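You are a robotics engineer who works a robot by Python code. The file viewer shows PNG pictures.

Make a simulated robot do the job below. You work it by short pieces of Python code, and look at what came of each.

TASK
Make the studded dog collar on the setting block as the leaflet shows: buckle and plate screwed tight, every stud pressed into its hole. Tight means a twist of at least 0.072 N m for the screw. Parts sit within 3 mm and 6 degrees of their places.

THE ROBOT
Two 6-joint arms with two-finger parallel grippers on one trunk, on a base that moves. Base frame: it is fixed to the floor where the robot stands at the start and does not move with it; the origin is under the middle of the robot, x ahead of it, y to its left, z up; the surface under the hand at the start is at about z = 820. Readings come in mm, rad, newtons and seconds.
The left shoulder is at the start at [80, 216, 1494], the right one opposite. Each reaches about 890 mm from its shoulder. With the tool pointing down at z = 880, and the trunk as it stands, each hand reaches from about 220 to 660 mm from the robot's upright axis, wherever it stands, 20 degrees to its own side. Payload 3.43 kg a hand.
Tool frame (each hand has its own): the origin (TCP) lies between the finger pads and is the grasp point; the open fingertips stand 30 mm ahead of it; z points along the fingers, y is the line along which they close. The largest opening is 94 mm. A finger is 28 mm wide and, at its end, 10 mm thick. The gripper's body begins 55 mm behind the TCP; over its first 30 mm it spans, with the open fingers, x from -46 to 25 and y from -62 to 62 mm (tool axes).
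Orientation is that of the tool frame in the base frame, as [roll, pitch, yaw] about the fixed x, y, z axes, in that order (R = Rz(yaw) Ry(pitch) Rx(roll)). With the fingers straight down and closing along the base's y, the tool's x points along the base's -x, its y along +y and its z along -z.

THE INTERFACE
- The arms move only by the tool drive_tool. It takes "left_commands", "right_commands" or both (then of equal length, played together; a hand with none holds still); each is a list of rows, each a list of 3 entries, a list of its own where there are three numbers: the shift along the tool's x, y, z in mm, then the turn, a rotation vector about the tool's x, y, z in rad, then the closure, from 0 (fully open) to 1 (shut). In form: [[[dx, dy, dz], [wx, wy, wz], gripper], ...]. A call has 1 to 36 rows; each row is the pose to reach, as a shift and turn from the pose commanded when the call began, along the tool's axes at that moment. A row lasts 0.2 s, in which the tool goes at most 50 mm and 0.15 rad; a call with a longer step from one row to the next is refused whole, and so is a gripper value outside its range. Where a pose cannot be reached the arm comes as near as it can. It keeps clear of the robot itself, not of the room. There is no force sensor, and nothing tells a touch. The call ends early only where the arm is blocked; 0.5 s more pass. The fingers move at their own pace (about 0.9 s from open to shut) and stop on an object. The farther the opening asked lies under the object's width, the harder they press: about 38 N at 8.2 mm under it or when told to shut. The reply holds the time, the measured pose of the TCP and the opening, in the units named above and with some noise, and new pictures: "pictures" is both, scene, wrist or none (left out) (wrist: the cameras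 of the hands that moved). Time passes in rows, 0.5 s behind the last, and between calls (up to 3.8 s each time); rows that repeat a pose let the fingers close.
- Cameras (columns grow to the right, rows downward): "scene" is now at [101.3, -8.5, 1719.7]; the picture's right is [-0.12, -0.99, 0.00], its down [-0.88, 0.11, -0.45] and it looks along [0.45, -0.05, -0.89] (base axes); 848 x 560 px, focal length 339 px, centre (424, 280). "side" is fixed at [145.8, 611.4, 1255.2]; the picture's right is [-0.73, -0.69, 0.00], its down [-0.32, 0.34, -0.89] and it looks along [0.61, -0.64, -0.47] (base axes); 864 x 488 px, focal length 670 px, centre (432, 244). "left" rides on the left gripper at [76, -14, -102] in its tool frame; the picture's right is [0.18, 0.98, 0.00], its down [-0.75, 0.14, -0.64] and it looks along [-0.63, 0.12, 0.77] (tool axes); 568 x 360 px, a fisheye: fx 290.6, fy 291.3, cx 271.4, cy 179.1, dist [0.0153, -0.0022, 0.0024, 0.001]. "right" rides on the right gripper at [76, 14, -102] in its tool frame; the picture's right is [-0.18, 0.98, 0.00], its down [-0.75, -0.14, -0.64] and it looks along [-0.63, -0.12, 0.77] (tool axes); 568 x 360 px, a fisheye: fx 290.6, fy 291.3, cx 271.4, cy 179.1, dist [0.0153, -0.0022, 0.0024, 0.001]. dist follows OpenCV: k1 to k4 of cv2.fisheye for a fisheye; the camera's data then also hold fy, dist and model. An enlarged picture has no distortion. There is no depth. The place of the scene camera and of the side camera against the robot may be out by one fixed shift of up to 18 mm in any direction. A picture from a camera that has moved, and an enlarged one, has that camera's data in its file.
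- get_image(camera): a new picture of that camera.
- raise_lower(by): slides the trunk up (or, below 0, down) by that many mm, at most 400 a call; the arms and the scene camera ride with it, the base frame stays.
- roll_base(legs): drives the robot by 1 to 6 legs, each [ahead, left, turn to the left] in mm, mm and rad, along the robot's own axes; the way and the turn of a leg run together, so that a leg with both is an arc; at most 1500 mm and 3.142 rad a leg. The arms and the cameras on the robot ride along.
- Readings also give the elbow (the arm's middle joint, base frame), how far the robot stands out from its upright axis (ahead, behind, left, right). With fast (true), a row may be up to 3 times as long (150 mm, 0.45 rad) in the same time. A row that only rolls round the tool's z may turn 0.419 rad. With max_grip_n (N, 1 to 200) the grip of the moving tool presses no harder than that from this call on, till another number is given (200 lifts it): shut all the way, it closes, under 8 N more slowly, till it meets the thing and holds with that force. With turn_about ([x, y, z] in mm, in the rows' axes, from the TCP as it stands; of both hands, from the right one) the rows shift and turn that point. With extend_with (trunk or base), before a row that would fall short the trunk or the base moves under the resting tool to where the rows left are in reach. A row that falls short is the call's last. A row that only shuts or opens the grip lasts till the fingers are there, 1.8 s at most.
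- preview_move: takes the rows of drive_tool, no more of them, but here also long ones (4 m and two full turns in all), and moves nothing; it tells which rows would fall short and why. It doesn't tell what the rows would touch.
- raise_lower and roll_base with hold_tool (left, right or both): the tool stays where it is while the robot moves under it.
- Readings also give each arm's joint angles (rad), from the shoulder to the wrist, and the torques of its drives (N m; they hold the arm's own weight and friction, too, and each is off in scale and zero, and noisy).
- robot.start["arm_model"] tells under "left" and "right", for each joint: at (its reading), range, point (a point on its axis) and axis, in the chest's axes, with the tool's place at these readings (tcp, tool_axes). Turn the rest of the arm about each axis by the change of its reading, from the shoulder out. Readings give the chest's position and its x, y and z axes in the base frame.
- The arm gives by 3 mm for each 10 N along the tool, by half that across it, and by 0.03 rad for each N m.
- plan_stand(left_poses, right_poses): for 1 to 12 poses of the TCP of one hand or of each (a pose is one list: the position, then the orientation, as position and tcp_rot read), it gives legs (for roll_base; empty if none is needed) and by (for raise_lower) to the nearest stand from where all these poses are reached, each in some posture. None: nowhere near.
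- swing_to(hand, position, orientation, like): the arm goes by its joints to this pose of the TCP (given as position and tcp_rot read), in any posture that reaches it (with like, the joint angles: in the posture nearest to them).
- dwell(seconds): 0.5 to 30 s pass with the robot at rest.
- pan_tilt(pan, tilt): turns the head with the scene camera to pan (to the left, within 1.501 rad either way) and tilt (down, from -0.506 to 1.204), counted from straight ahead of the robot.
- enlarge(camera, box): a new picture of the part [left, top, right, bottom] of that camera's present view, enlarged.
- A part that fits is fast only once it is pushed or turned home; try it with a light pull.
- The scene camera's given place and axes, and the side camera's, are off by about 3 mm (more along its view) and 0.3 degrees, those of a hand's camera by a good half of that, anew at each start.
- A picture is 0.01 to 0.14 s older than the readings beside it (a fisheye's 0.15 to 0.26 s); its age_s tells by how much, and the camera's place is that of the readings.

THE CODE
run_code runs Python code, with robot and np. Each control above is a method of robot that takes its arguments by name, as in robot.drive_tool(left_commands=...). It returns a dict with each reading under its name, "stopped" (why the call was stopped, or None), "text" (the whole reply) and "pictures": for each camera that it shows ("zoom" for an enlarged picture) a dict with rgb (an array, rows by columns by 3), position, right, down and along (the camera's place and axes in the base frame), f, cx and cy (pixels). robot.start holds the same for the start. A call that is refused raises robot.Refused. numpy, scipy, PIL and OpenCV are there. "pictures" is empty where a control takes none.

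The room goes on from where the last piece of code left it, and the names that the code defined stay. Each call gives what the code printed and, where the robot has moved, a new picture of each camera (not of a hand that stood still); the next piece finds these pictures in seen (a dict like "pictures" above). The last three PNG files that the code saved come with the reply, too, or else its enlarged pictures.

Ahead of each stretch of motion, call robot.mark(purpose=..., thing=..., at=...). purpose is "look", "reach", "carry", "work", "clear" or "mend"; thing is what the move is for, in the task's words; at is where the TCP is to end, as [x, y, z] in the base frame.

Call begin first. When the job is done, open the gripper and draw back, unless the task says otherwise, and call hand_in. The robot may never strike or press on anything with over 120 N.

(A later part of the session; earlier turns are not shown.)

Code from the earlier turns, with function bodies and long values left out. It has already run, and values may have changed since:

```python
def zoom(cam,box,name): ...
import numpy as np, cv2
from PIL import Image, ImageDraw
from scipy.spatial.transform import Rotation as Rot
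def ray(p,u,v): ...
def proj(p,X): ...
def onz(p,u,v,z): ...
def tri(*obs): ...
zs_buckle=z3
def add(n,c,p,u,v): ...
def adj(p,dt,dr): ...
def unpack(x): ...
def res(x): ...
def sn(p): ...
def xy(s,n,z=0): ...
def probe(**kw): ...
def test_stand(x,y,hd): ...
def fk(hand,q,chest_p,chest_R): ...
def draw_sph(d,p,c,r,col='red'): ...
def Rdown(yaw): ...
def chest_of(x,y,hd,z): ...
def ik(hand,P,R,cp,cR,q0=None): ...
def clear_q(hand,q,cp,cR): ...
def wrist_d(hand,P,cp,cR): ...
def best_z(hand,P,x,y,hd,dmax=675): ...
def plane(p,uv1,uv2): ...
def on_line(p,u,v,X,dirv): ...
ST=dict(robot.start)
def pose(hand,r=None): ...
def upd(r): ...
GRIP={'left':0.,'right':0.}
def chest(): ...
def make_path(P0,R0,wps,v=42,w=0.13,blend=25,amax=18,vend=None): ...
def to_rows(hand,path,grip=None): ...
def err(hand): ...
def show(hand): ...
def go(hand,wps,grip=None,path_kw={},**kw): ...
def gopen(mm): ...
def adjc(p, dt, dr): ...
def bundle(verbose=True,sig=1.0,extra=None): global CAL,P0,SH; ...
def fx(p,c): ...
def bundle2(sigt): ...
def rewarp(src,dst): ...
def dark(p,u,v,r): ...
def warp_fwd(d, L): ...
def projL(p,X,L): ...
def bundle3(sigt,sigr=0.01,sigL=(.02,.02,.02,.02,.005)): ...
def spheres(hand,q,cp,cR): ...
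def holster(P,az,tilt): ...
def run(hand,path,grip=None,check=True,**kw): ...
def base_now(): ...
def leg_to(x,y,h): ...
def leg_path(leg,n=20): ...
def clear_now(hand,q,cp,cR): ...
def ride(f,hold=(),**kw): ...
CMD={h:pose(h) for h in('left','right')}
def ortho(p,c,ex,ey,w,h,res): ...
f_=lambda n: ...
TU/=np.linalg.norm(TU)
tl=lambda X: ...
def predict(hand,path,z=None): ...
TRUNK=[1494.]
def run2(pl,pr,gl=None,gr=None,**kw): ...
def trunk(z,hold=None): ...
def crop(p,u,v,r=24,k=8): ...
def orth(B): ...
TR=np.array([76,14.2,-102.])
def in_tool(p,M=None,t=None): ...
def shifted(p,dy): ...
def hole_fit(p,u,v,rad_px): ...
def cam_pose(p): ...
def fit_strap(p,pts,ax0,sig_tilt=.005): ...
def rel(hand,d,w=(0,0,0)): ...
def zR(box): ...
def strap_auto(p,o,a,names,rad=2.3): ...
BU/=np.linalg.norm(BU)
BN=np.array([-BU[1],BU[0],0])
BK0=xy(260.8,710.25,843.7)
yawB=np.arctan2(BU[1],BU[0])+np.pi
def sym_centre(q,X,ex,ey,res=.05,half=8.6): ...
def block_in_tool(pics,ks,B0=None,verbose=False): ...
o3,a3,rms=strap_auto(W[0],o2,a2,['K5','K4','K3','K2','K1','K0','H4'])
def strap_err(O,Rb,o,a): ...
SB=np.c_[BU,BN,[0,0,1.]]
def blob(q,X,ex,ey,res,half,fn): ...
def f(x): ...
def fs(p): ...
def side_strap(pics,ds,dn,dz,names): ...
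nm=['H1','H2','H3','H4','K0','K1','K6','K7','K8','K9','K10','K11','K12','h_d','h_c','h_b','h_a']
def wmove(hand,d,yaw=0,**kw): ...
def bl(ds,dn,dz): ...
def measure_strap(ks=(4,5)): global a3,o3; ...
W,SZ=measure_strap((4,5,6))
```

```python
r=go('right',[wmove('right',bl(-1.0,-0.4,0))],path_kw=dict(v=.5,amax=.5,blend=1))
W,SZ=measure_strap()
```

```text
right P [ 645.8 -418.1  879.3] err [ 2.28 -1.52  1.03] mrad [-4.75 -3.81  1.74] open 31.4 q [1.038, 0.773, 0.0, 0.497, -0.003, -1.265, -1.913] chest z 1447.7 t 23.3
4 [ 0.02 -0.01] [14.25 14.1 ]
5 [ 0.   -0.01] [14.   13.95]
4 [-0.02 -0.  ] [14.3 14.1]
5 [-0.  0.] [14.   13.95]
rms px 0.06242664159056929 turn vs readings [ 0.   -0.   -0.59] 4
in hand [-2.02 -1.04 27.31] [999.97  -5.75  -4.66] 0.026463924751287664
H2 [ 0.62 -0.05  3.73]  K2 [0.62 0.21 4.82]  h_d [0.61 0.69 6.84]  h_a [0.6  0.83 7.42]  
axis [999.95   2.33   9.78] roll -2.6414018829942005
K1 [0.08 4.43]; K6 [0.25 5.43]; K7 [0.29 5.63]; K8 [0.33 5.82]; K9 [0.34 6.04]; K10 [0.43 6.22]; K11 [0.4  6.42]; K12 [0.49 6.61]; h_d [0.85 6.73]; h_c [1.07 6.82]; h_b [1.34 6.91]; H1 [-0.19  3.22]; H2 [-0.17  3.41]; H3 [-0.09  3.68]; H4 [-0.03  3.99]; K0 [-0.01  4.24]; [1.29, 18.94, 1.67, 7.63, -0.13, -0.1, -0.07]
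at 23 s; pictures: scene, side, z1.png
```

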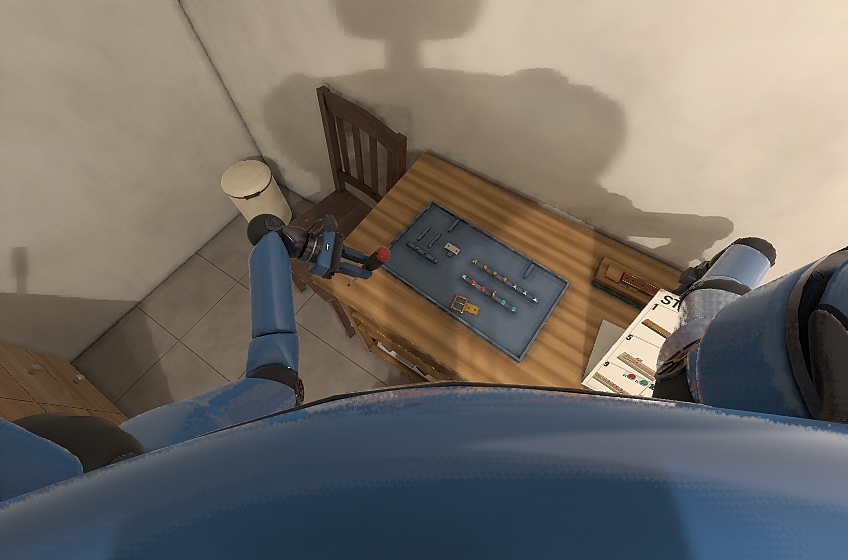

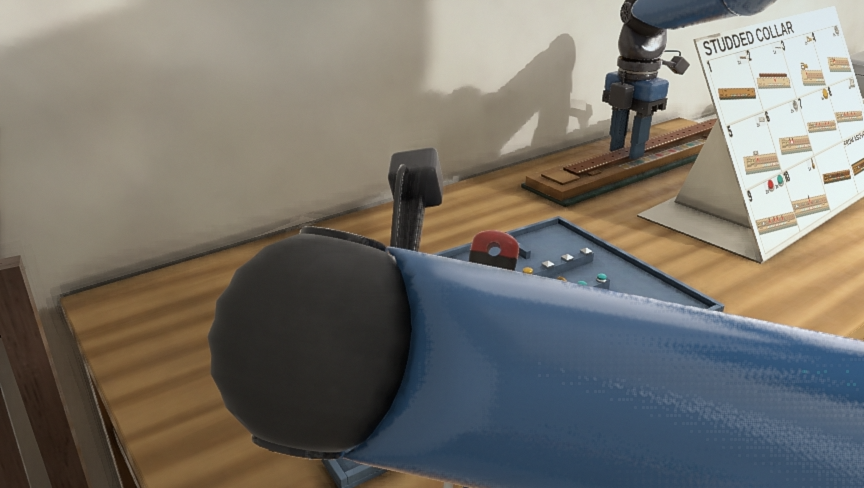

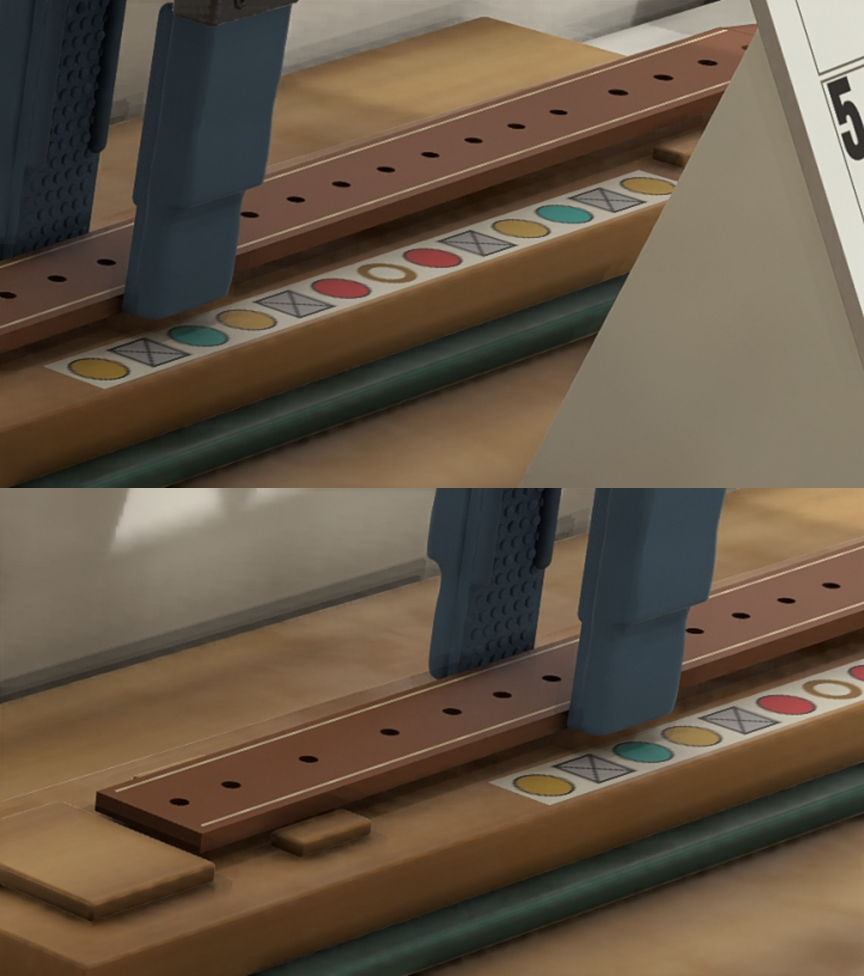

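```python
r=go('right',[wmove('right',bl(-1.0,0,0))],path_kw=dict(v=.5,amax=.5,blend=1))
W,SZ=measure_strap()
```

```text
right P [ 644.9 -415.9  878.1] err [ 1.2  -0.31 -0.17] mrad [ 1.32 -3.89 -2.27] open 31.4 q [1.038, 0.766, 0.0, 0.51, 0.005, -1.272, -1.913] chest z 1447.7 t 24.7
4 [0.03 0.  ] [14.25 14.05]
5 [ 0.01 -0.01] [14.   13.95]
4 [-0.    0.02] [14.3  14.05]
5 [-0.  0.] [14.   13.95]
rms px 0.05068296203862326 turn vs readings [ 0.   -0.02 -5.04] 4
in hand [-2.01 -1.04 27.28] [999.95  -5.51  -8.06] 0.023924597467265912
H2 [ 0.06 -0.91  3.23]  K2 [ 0.06 -0.58  3.77]  h_d [0.06 0.03 4.77]  h_a [0.06 0.21 5.06]  
axis [999.98   2.94   4.85] roll -3.8810386166509727
K1 [-0.07  3.7 ]; K6 [-0.02  4.15]; K7 [0.03 4.22]; K8 [0.   4.31]; K9 [0.03 4.4 ]; K10 [0.1  4.49]; K11 [0.07 4.58]; K12 [0.06 4.66]; h_d [0.16 4.79]; h_c [0.14 4.89]; h_b [0.19 4.97]; H1 [-0.26  3.16]; H2 [-0.27  3.24]; H3 [-0.21  3.36]; H4 [-0.16  3.51]; K0 [-0.12  3.61]; [-0.05, 19.36, 1.76, 7.47, -0.14, -0.34, -0.08]
at 25 s; pictures: scene, side, z1.png
```

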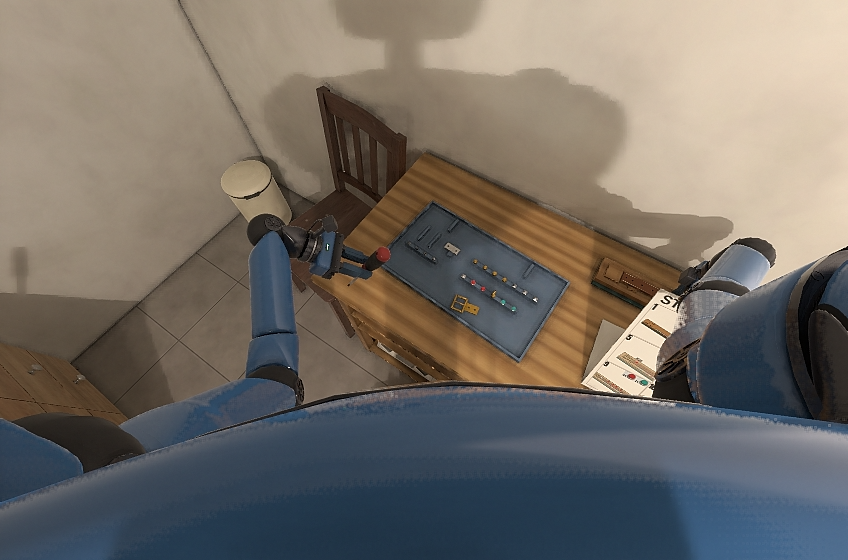

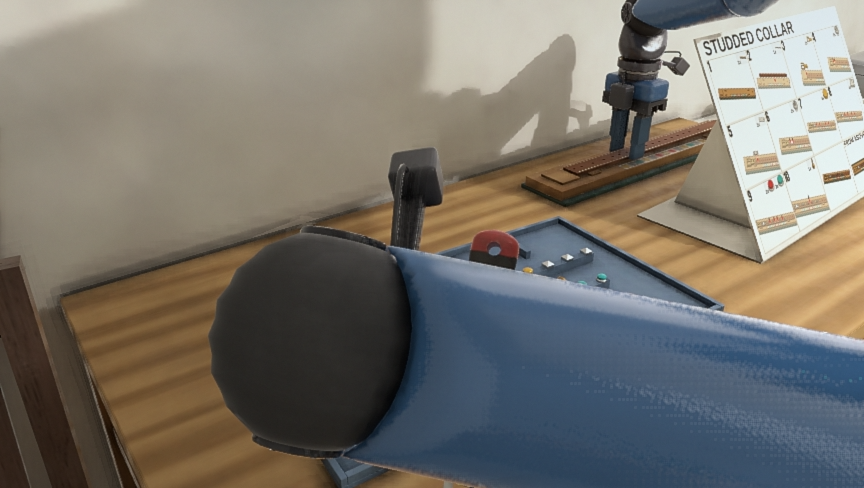

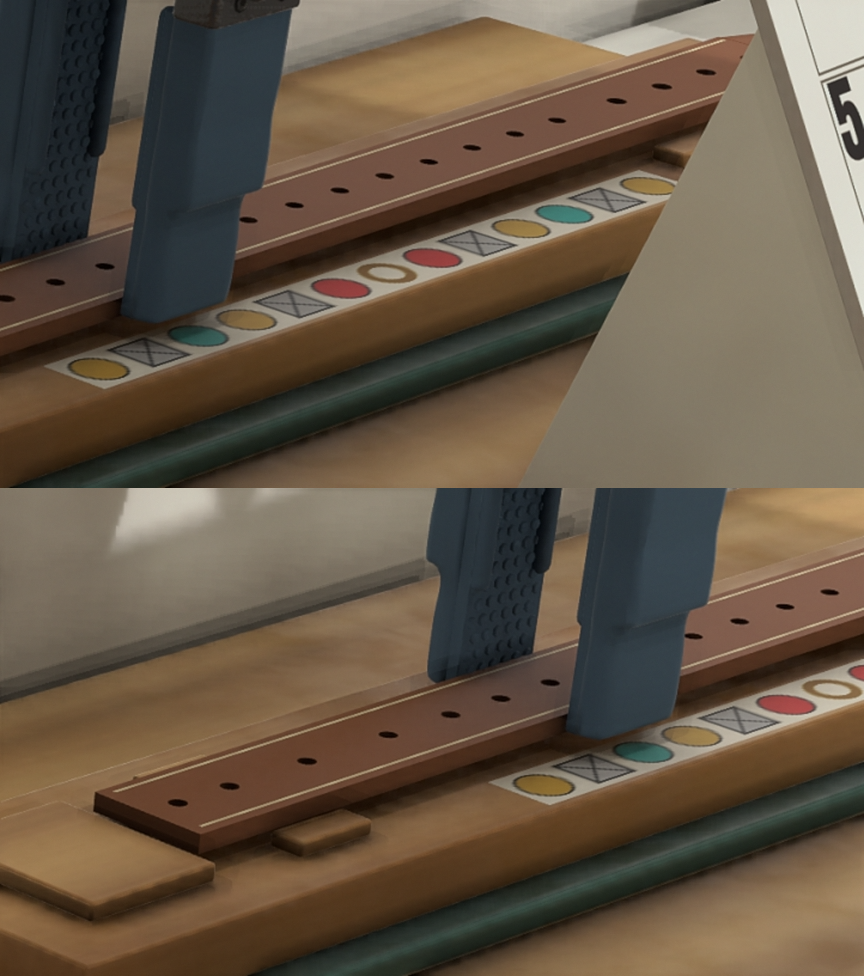

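```python
path=make_path(*CMD['right'],[wmove('right',bl(0.3,0.3,-4.2))],v=2.2,amax=2,blend=1)
r=run('right',path+[path[-1]],[1.0]*len(path)+[gopen(42)]); show('right')
SZ=[robot.enlarge(camera='side',box=b)['pictures']['zoom'] for b in([612,115,732,183],[550,125,670,193])]
for n,v in side_strap(SZ,0,0,0,nm).items(): print(n,v,end='; ')
Image.fromarray(np.vstack([SZ[0]['rgb'],SZ[1]['rgb']])).save('z1.png'); print(ST['right_joint torques'])
W=[zR(b) for b in([200,0,370,230],[250,0,400,100])]
O,Rb=block_in_tool(W,(4,5),verbose=True)
o4,a4,rms=strap_auto(W[0],o3,a3,['K5','K4','K3','K2','K1','K0','H4']); print('in hand',o4+36*a4,a4*1000,rms); strap_err(O,Rb,o4,a4)
P,R=cam_pose(W[0]); print('K0 top world',P+R@o4)
```

```text
right P [ 645.9 -417.1  875.1] err [ 1.96 -1.16  1.03] mrad [ 2.67 -2.1  -2.27] open 42.5 q [1.037, 0.785, 0.0, 0.461, 0.003, -1.243, -1.909] chest z 1447.7 t 26.2
K1 [ 0.7  -0.72]; K6 [ 0.65 -0.69]; K7 [ 0.64 -0.7 ]; K8 [ 0.65 -0.7 ]; K9 [ 0.66 -0.69]; K10 [ 0.65 -0.69]; K11 [ 0.62 -0.69]; K12 [ 0.64 -0.69]; h_d [ 0.63 -0.69]; h_c [ 0.64 -0.67]; h_b [ 0.69 -0.67]; H1 [ 0.59 -0.73]; H2 [ 0.63 -0.73]; H3 [ 0.63 -0.71]; H4 [ 0.65 -0.71]; K0 [ 0.63 -0.71]; [0.63, 18.98, 1.57, 7.21, -0.07, -0.12, -0.06]
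4 [ 0.01 -0.02] [14.15 14.  ]
5 [ 0. -0.] [13.95 13.85]
4 [-0.    0.01] [14.2  14.05]
5 [-0.  0.] [14.   13.95]
rms px 0.04876086321534819 turn vs readings [-0.   -0.   -1.08] 4
in hand [-0.48 -0.99 28.83] [999.98  -5.18  -2.12] 0.021950792446664015
H2 [-0.46  0.26 -0.44]  K2 [-0.46  0.28 -0.25]  h_d [-0.46  0.33  0.1 ]  h_a [-0.46  0.35  0.21]  
axis [1000.      0.23    1.71] roll -4.740882803614221
K0 top world [ 653.07 -379.59  847.51]
at 26 s; pictures: scene, right, side, z1.png
```

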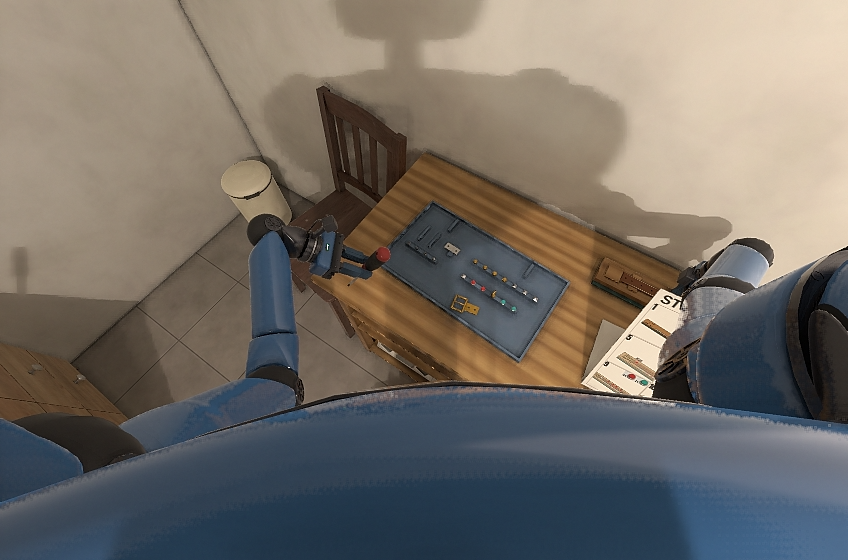

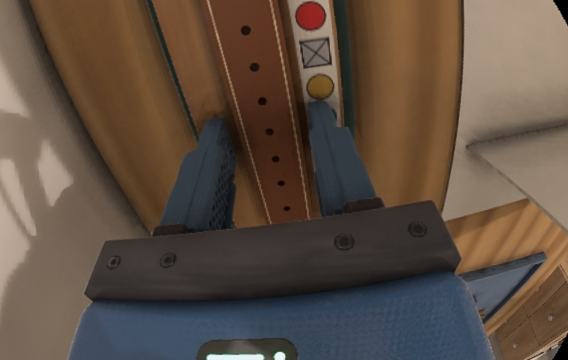

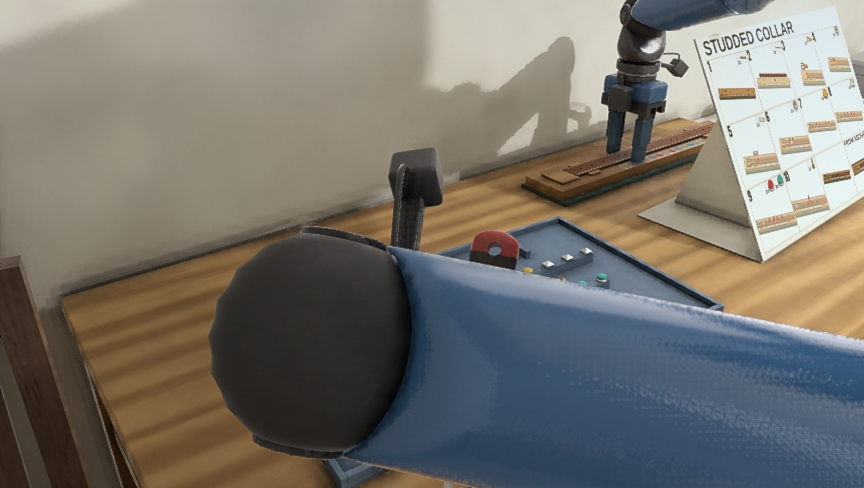

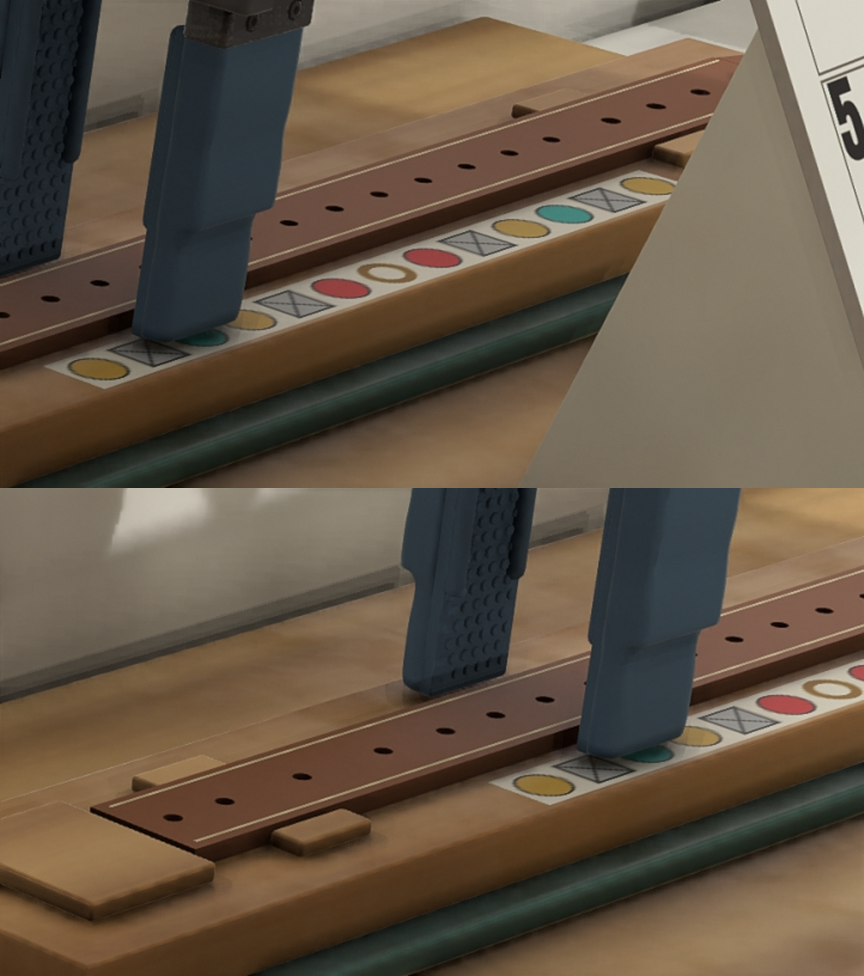

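```python
STK0=np.array([653.1,-379.8,847.5]); STK0s=BK0+bl(-.46,.3,4.45)
# tool frame in the side camera's block frame
P,R=cam_pose(W[0]); up=R.T@[0,0,1.]; nn=np.cross(up,a4); nn/=np.linalg.norm(nn); F=np.c_[a4,nn,np.cross(a4,nn)]
t2w=lambda X:STK0s+SB@(F.T@(np.array(X,float)-o4))
z=robot.enlarge(camera='side',box=[598,140,658,174])['pictures']['zoom']; q=fs(z)
im=Image.fromarray(np.clip(z['rgb']*2.0,0,255).astype(np.uint8)); d=ImageDraw.Draw(im)
for sy in(-1,1):
    y=-1+sy*42.5/2
    pts=[proj(q,t2w([x,y,zz])) for x,zz in((12.4,10),(12.4,30),(-15.6,30),(-15.6,10))]
    d.line([tuple(p) for p in pts],fill='red')
im.save('z1.png'); print(proj(q,t2w([0,0,31]))-proj(q,t2w([0,0,30])))
```

```text
[-1.18  7.86]
at 26 s; pictures: z1.png
```

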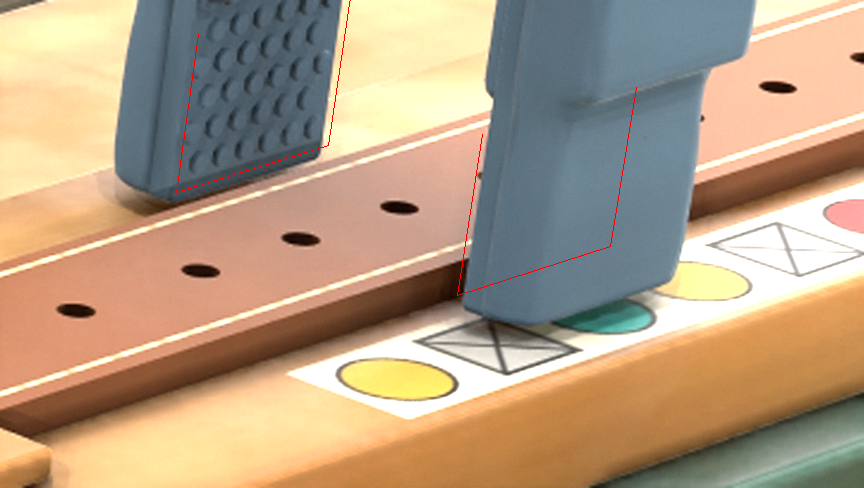

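```python
FT=np.array([-2.3,-1.04,31.6])
q=fx(zs_buckle,'scene')
c=[onz(q,*uv,826.2) for uv in [(404,253),(562,240),(567,341),(407,354)]]; print(c,np.linalg.norm(c[1]-c[2]),np.linalg.norm(c[0]-c[1]))
h1=onz(q,446,299,826.2);h2=onz(q,522,293,826.2); print(h1,h2,np.linalg.norm(h1-h2))
ab=(c[1]-c[0]+c[2]-c[3]); ab/=np.linalg.norm(ab); print(ab,np.degrees(np.arctan2(ab[1],ab[0]))+180)
an=np.array([-ab[1],ab[0],0])
Image.fromarray(ortho(q,h1,ab,-an,1000,800,.1)).save('z1.png')
BUK=(h1,ab)
```

```text
[array([439.  ,  87.23, 826.2 ]), array([438.07,  51.88, 826.2 ]), array([414.16,  52.28, 826.2 ]), array([415.16,  87.66, 826.2 ])] 23.91564752608061 35.36417036133634
[427.05  78.43 826.2 ] [426.53  61.53 826.2 ] 16.911827750649266
[-0.03 -1.    0.  ] 88.43641608306847
at 26 s; pictures: z1.png
```

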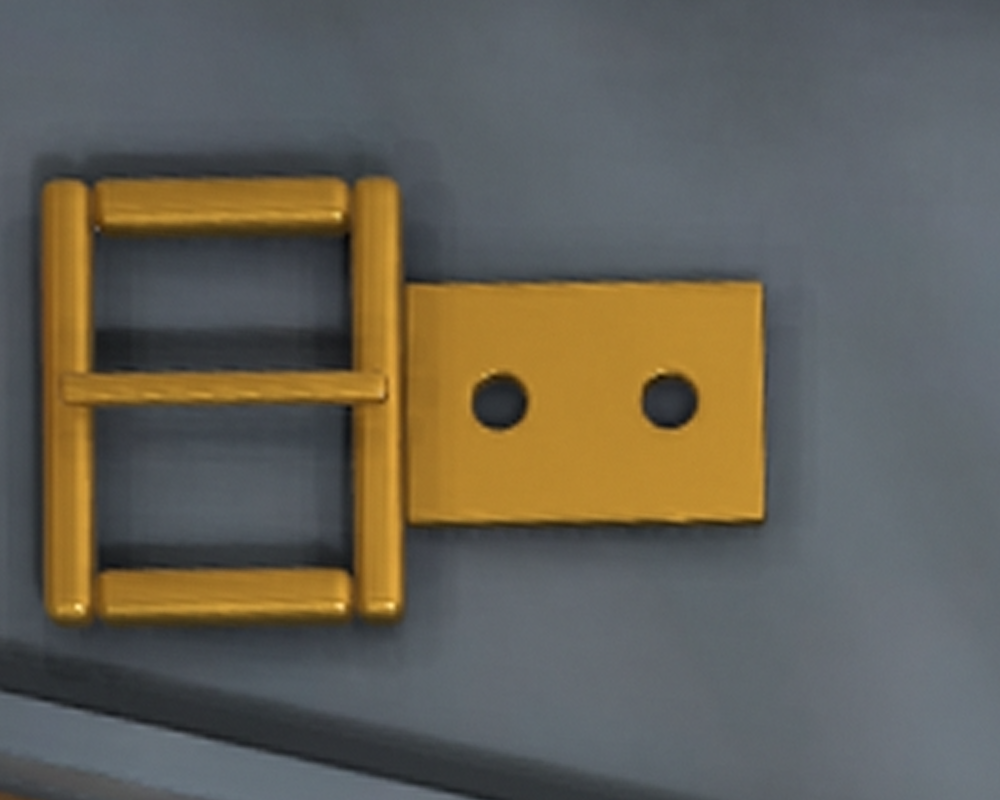

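```python
yawK=np.arctan2(ab[1],ab[0])+np.pi; RK=Rdown(yawK-.0074)
Gb=h1+9.5*ab; Gb[2]=824.3; Gb=Gb-RK@FT; print(Gb)
P=CMD['right'][0]
wps=[(P+[0,0,120],None),(xy(90,690,1005),None),(xy(-80,500,935),RK),(Gb+[0,0,40],None),(Gb+[0,0,18],None)]
path=make_path(*CMD['right'],wps,blend=35); pr,qq=predict('right',path); print(len(path),[c[0] for c in pr],max(c[1] for c in pr),qq)
robot.mark(purpose='reach',thing='buckle',at=list(Gb))
r=run('right',path,[GRIP['right']]*3+[gopen(36)]*(len(path)-3)); show('right')
p=zR([200,30,370,230]); Image.fromarray(p['rgb']).save('z1.png')
```

```text
[425.67  66.68 855.9 ]
19 [8, 13, 28, 39, 35, 32, 36, 50, 65, 79, 69, 75, 95, 120, 146, 172, 198, 214, 213] 0.0 [-0.12 -0.04  0.    1.7   0.   -1.67 -0.9 ]
right P [426.3  68.  872.9] err [ 0.63  1.32 -1.  ] mrad [ 1.98 -0.66 -1.51] open 36.6 q [-0.105, -0.038, 0.0, 1.71, 0.002, -1.669, -0.911] chest z 1447.7 t 30.3
at 30 s; pictures: scene, right, side, z1.png
```

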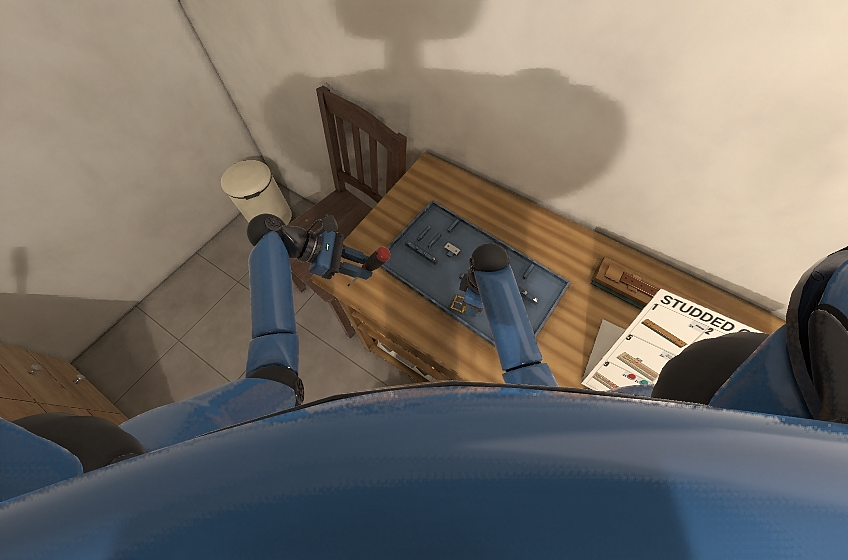

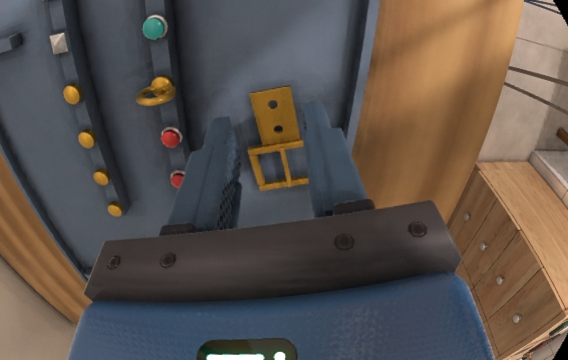

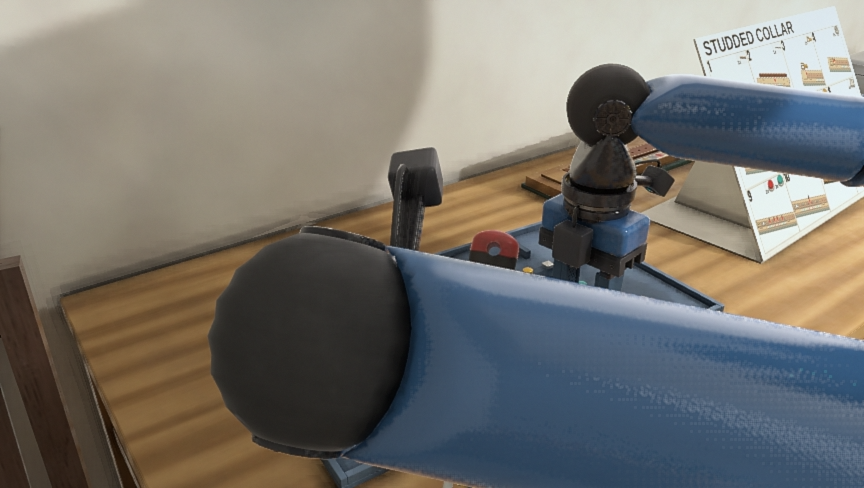

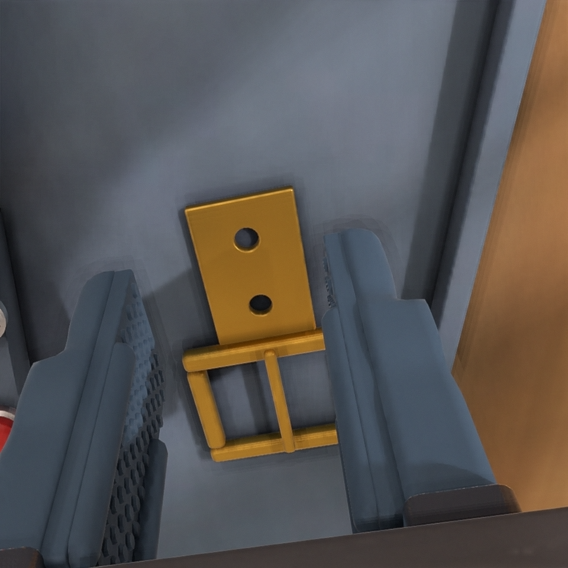

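```python
def level_axes(p,yaw_tool=0.):
    P,R=cam_pose(p); up=R.T@[0,0,1.]; ex=np.array([np.cos(yaw_tool),np.sin(yaw_tool),0]); ex-=up*(ex@up); ex/=np.linalg.norm(ex)
    return ex,np.cross(ex,up),up     # ex ~ tool x, ey ~ tool y
p=zR([235,75,315,155]); ex,ey,up=level_axes(p); q=in_tool(p)
c=np.array([-2.3,-1.04,46.5])
im=ortho(q,c,ey,-ex,900,1000,.05); Image.fromarray(im).save('z1.png')
g=im.astype(np.float32); m=(g[...,0]-g[...,2])
def edge(prof,rise=True):
    lo,hi=(prof[:8].mean(),prof[-8:].mean()); t=(lo+hi)/2; i=np.argmax(prof>t if hi>lo else prof<t); return i-1+(t-prof[i-1])/(prof[i]-prof[i-1])+.5
for row in (200,300,500,700):
    pr=m[row-10:row+10].mean(0); print(row,(edge(pr[150:300])+150-450)*.05,(edge(pr[620:780])+620-450)*.05)
print('end',[(500-edge(m[60:220,col-10:col+10].mean(1))-60)*.05 for col in(300,600)])
mask=(m<np.median(m[300:700,300:600])*.45).astype(np.uint8); k,lab,stt,cen=cv2.connectedComponentsWithStats(mask)
for i in range(1,k):
    if 3000<stt[i,4]<15000: print((cen[i]+.5-[450,500])*.05,stt[i,2:4]*.05)
```

```text
200 -8.42802083492279 14.649622049927713
300 -8.337548825144768 14.717745524644853
500 -8.168376582860947 14.861116802692415
700 -8.010045377910137 15.035905043035747
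end [np.float64(18.104861187934876), np.float64(18.22164356186986)]
[ 3.25 -8.89] [5.2 5. ]
[3.48 7.5 ] [5.25 4.95]
at 30 s; pictures: z1.png
```

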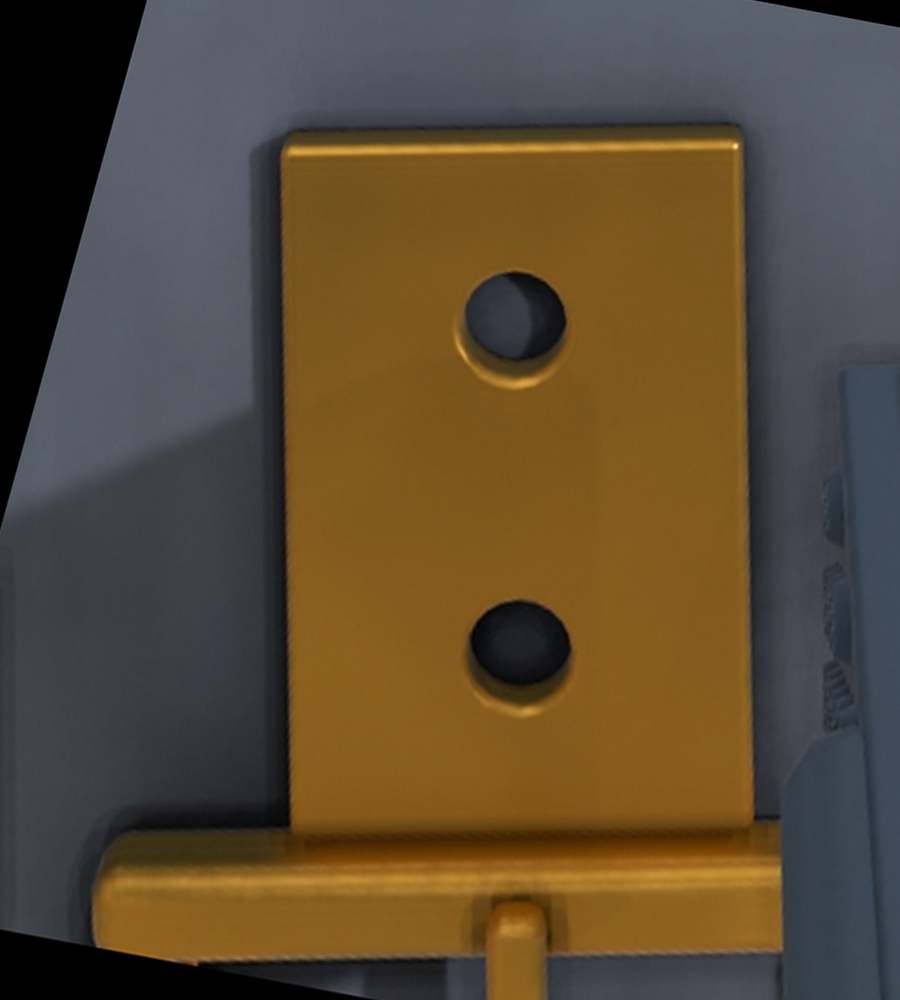

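```python
print(cam_pose(p)[0],pose('right')[0])
pS=zR([30,0,200,230]); Image.fromarray(pS['rgb']).save('z1.png')
q=in_tool(pS); P,R=cam_pose(pS)
ex2=R.T@TU; ey2=np.cross(ex2,up)
c=R.T@(np.array([515,50,843.])-P)
Image.fromarray(ortho(q,c,ey2,-ex2,800,1100,.2)).save('z2.png')
zs_now=zoom('scene',[425,270,525,336],'z3.png')
```

```text
[428.15  68.25 874.2 ] [426.3  68.  872.9]
at 30 s; pictures: z1.png, z2.png, z3.png
```

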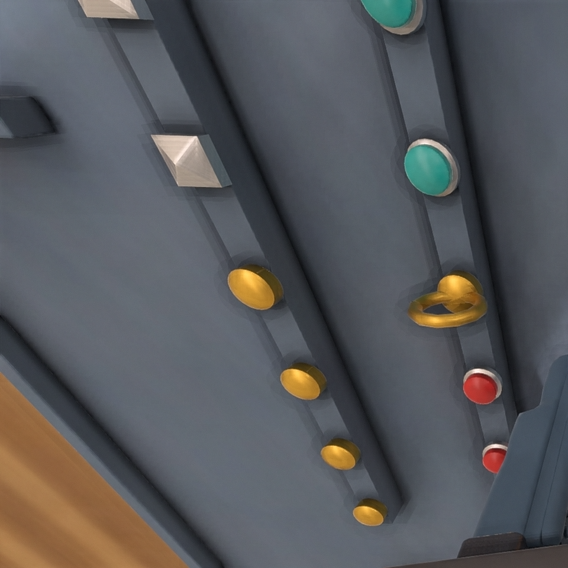

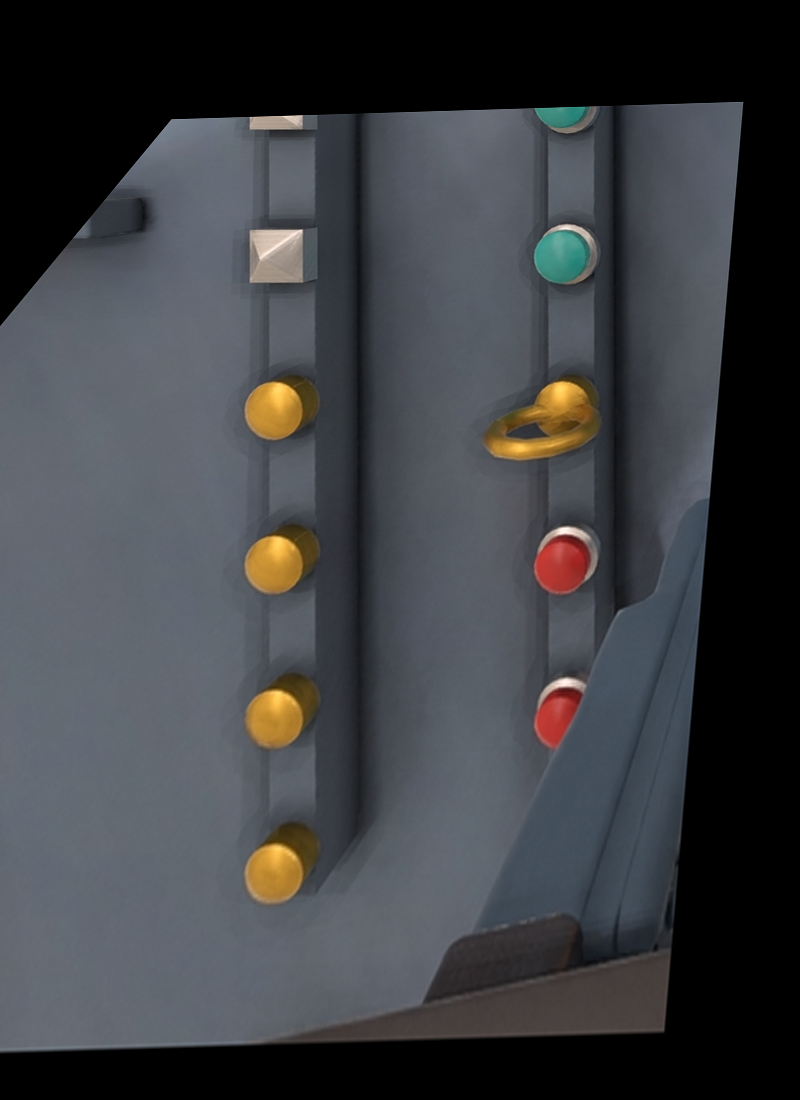

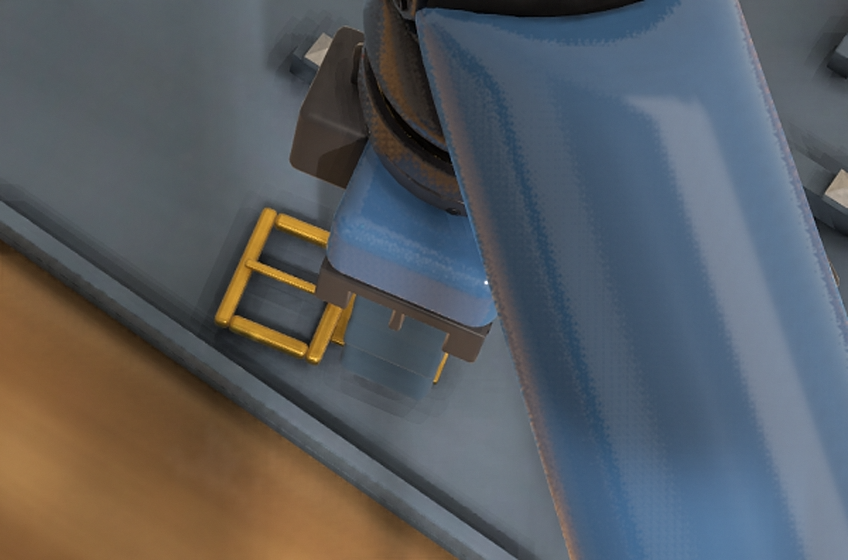

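```python
def flat_part(p,c,w,spacing,chan,span=(-6,6)):
    """a flat part with two holes: returns its mid point on top, direction, apparent width (camera-tool frame)"""
    q=in_tool(p); ex,ey,up=level_axes(p); c=np.array(c,float)
    for it in range(3):
        im=ortho(q,c,ey,-ex,900,1000,.05); m=chan(im.astype(np.float32))
        mask=(m<np.median(m[440:560,330:570])*.5).astype(np.uint8); k,lab,stt,cen=cv2.connectedComponentsWithStats(mask)
        hs=[i for i in range(1,k) if 3000<stt[i,4]<16000 and abs(cen[i][0]-450)<130 and 80<stt[i,2]<135]
        hs=sorted(hs,key=lambda i:abs(cen[i][1]-500))[:2]; hs=sorted(hs,key=lambda i:cen[i][1])
        # the rim edge nearest to the camera is on the top face
        e=[]
        for i in hs:
            pts=np.argwhere(lab==i); top=pts[:,0].min(); rows=pts[pts[:,0]<top+3]; col=int(round(rows[:,1].mean()))
            e.append((cen[i][0]+.5,edge(m[top-20:top+20,col-4:col+5].mean(1))+top-20+2.72/.05))
        e=np.array(e); X=[c+ey*(u-450)*.05-ex*(v-500)*.05 for u,v in e]
        sc=spacing/np.linalg.norm(X[0]-X[1]); X=[TR+(x-TR)*sc for x in X]; c=(X[0]+X[1])/2
    d=(X[0]-X[1])/spacing
    return c,d,im
gold=lambda g:g[...,0]-g[...,2]
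cB,dB,im=flat_part(p,[-4.7,1.8,51.6],24,17,gold); print(cB,dB*1000)
d=cB+[1,0,2.5+.4]-FT; print(d)
r=go('right',[rel('right',[d[0],d[1],10]),rel('right',d)],path_kw=dict(v=12,amax=7,blend=4)); print(ST['right_joint torques'])
p=zR([230,85,315,170]); cB,dB,im=flat_part(p,FT+[-1,0,-2.7],24,17,gold); print(cB,dB*1000); Image.fromarray(im).save('z1.png')
```

```text
[-4.56  1.89 51.93] [999.89 -14.51  -1.35]
[-1.26  2.93 23.23]
right P [424.   68.  856.2] err [ 1.21 -0.03  5.53] mrad [ 2.02  0.52 -1.51] open 36.6 q [-0.11, -0.037, 0.0, 1.649, 0.002, -1.611, -0.908] chest z 1448.1 t 31.4
[-0.02, 5.32, 1.67, 4.9, 0.05, 0.09, 0.0]
[-3.98 -1.42 29.76] [999.9  -13.61  -2.33]
at 31 s; pictures: scene, right, side, z1.png
```

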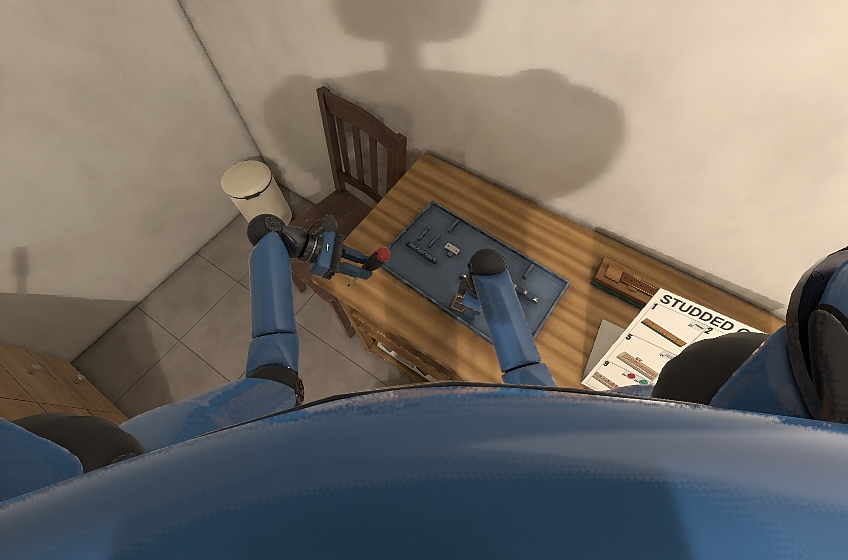

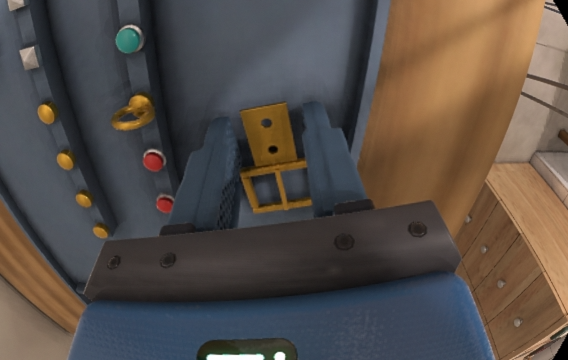

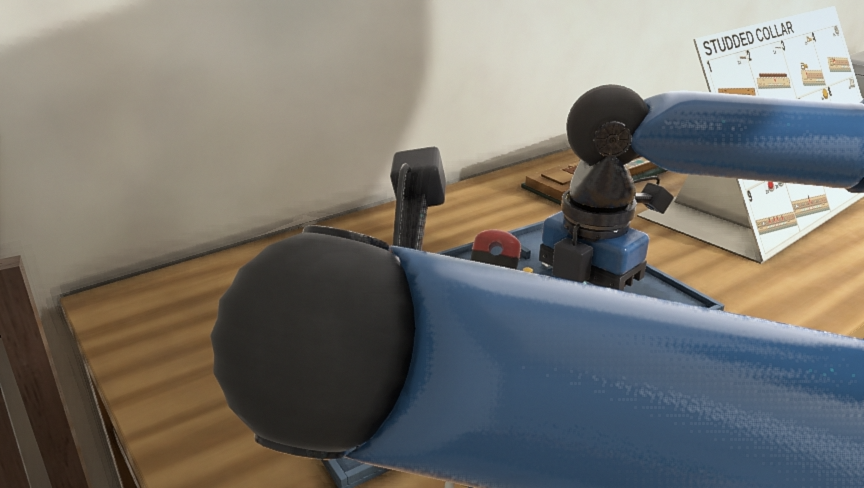

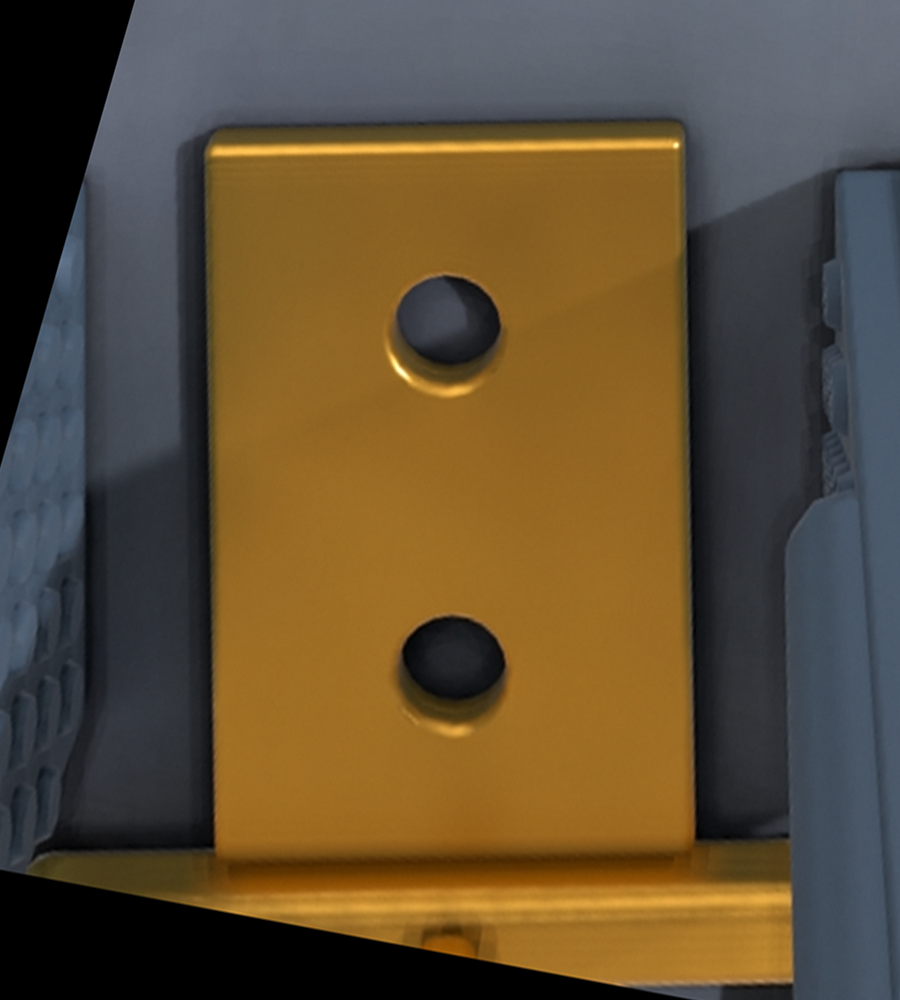

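```python
def settle(path,n=1): return path+[path[-1]]*n
def go(hand,wps,grip=None,path_kw={},hold=1,**kw):
    path=settle(make_path(*CMD[hand],wps,**path_kw),hold)
    r=run(hand,path,grip,**kw); show(hand); return r
path=make_path(*CMD['right'],[rel('right',[-.4,-.3,-4.6])],v=5,amax=5,blend=1)
r=run('right',settle(path,2),[GRIP['right']]*(len(path)+1)+[1.0]); show('right'); print(ST['right_joint torques'])
p=zR([230,85,315,170]); print(p['age_s']); cB,dB,im=flat_part(p,cB,24,17,gold); print(cB,dB*1000); Image.fromarray(im).save('z1.png')
```

```text
right P [424.2  67.2 856.6] err [ 1.1  -1.22  1.33] mrad [ 2.02  0.52 -1.51] open 23.7 q [-0.108, -0.042, 0.0, 1.658, 0.002, -1.616, -0.909] chest z 1448.1 t 33.4
[0.62, 6.99, 1.69, 7.65, -0.03, -0.13, -0.06]
0.208
[-3.86 -1.04 30.14] [999.99  -3.16  -0.74]
at 33 s; pictures: scene, right, side, z1.png
```

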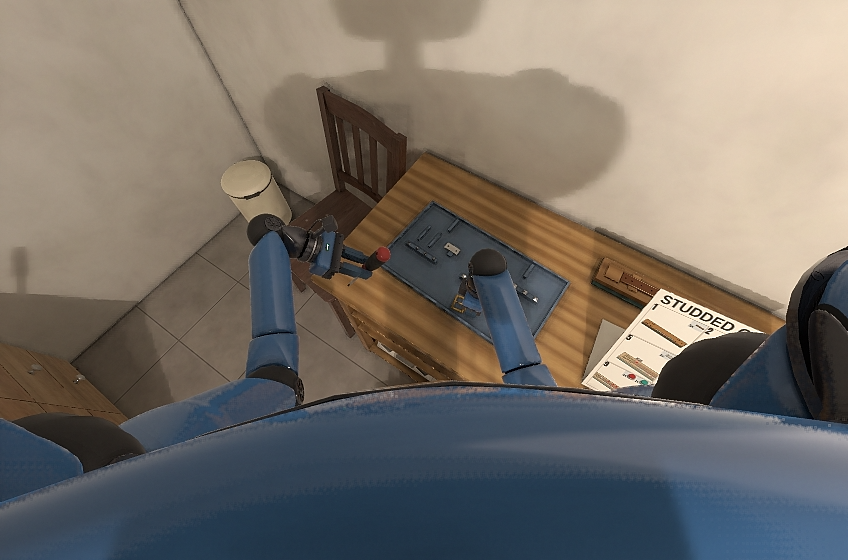

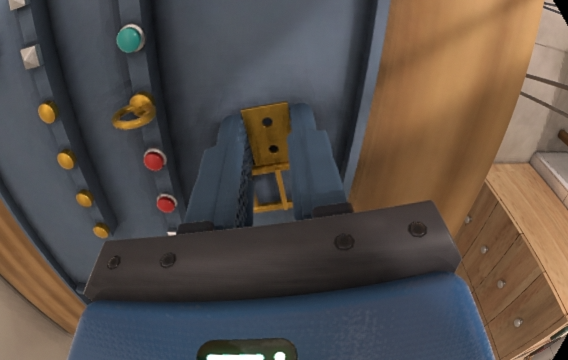

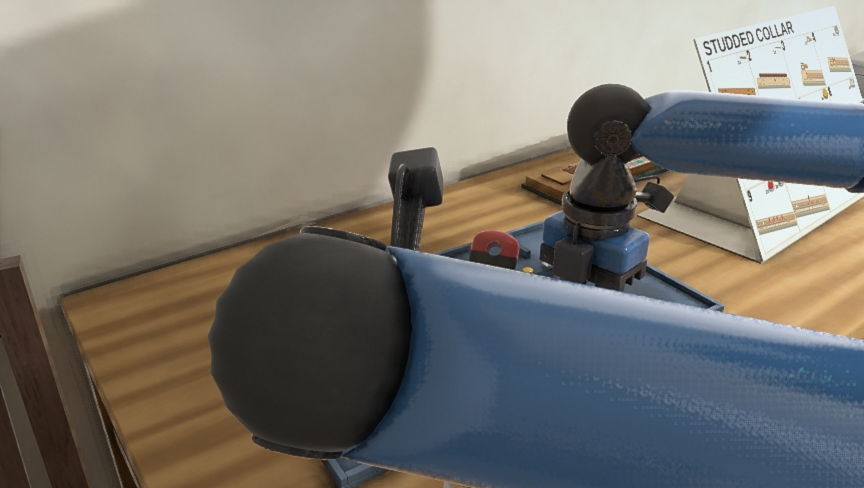

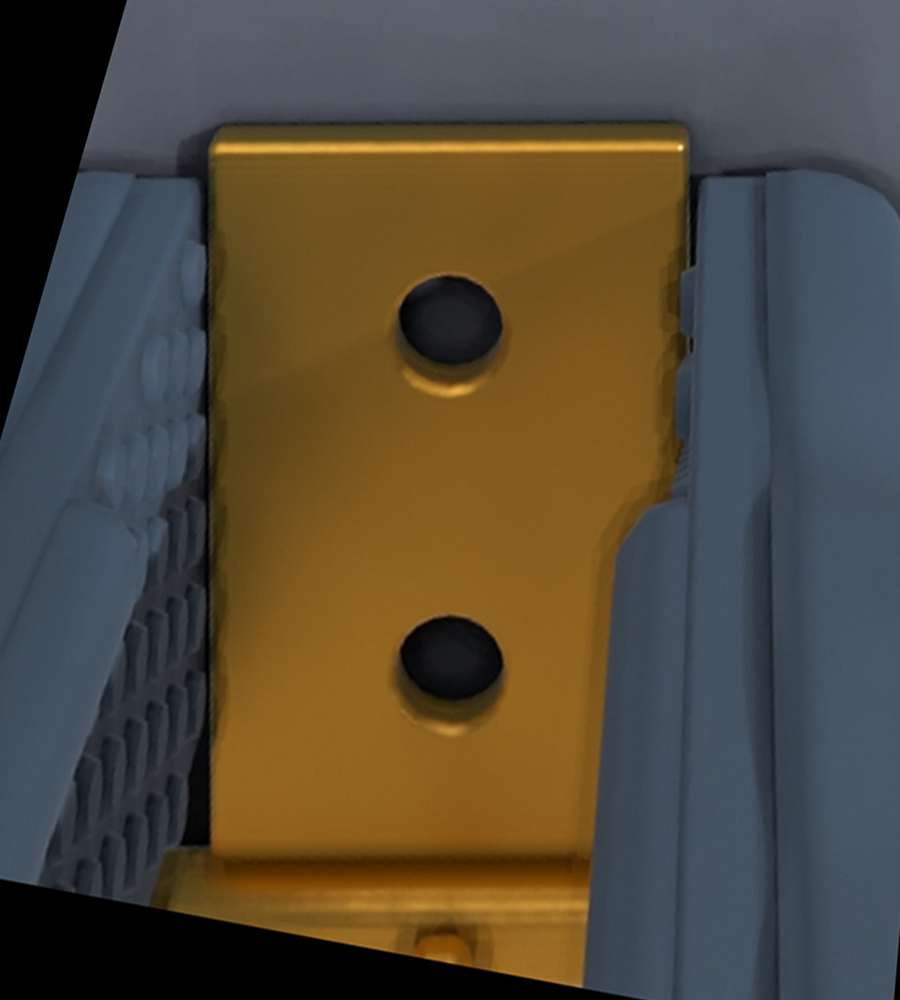

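```python
cB=cB+[-.18,0,0]
Rk=Rdown(yawB-0.0032); Pk=STK0-84.5*BU+[0,0,2.3]-Rk@cB; print(Pk)
robot.mark(purpose='carry',thing='buckle',at=list(Pk))
r=trunk(1475)
P=CMD['right'][0]
wps=[(P+[0,0,45],None),(xy(20,660,965),Rk),(Pk+[0,0,75],None),(Pk+[0,0,10],None)]
path=make_path(*CMD['right'],wps,blend=35,vend=10); pr,qq=predict('right',path+[(Pk,Rk)]); print(len(path),[c[0] for c in pr],max(c[1] for c in pr),qq)
assert min(c[0] for c in pr)>12
r=run('right',settle(path)); show('right')
p=zR([230,85,315,170]); cB2,dB2,im=flat_part(p,cB,24,17,gold); print(cB2,dB2*1000)
pw=zR([200,0,370,200]); Image.fromarray(pw['rgb']).save('z1.png')
zs=zoom('side',[515,135,635,203],'z2.png')
```

```text
[ 666.03 -300.38  879.94]
trunk 1475.0 t 34.4
17 [217, 214, 189, 162, 138, 117, 101, 93, 96, 84, 62, 43, 32, 23, 15, 10, 9, 8] 0.0 [ 0.82  0.64  0.    0.65 -0.   -1.29 -1.7 ]
Traceback (most recent call last):
  File "code60", line 9, in <module>
    assert min(c[0] for c in pr)>12
           ^^^^^^^^^^^^^^^^^^^^^^^^
AssertionError
at 34 s; pictures: scene, right, left, side
```

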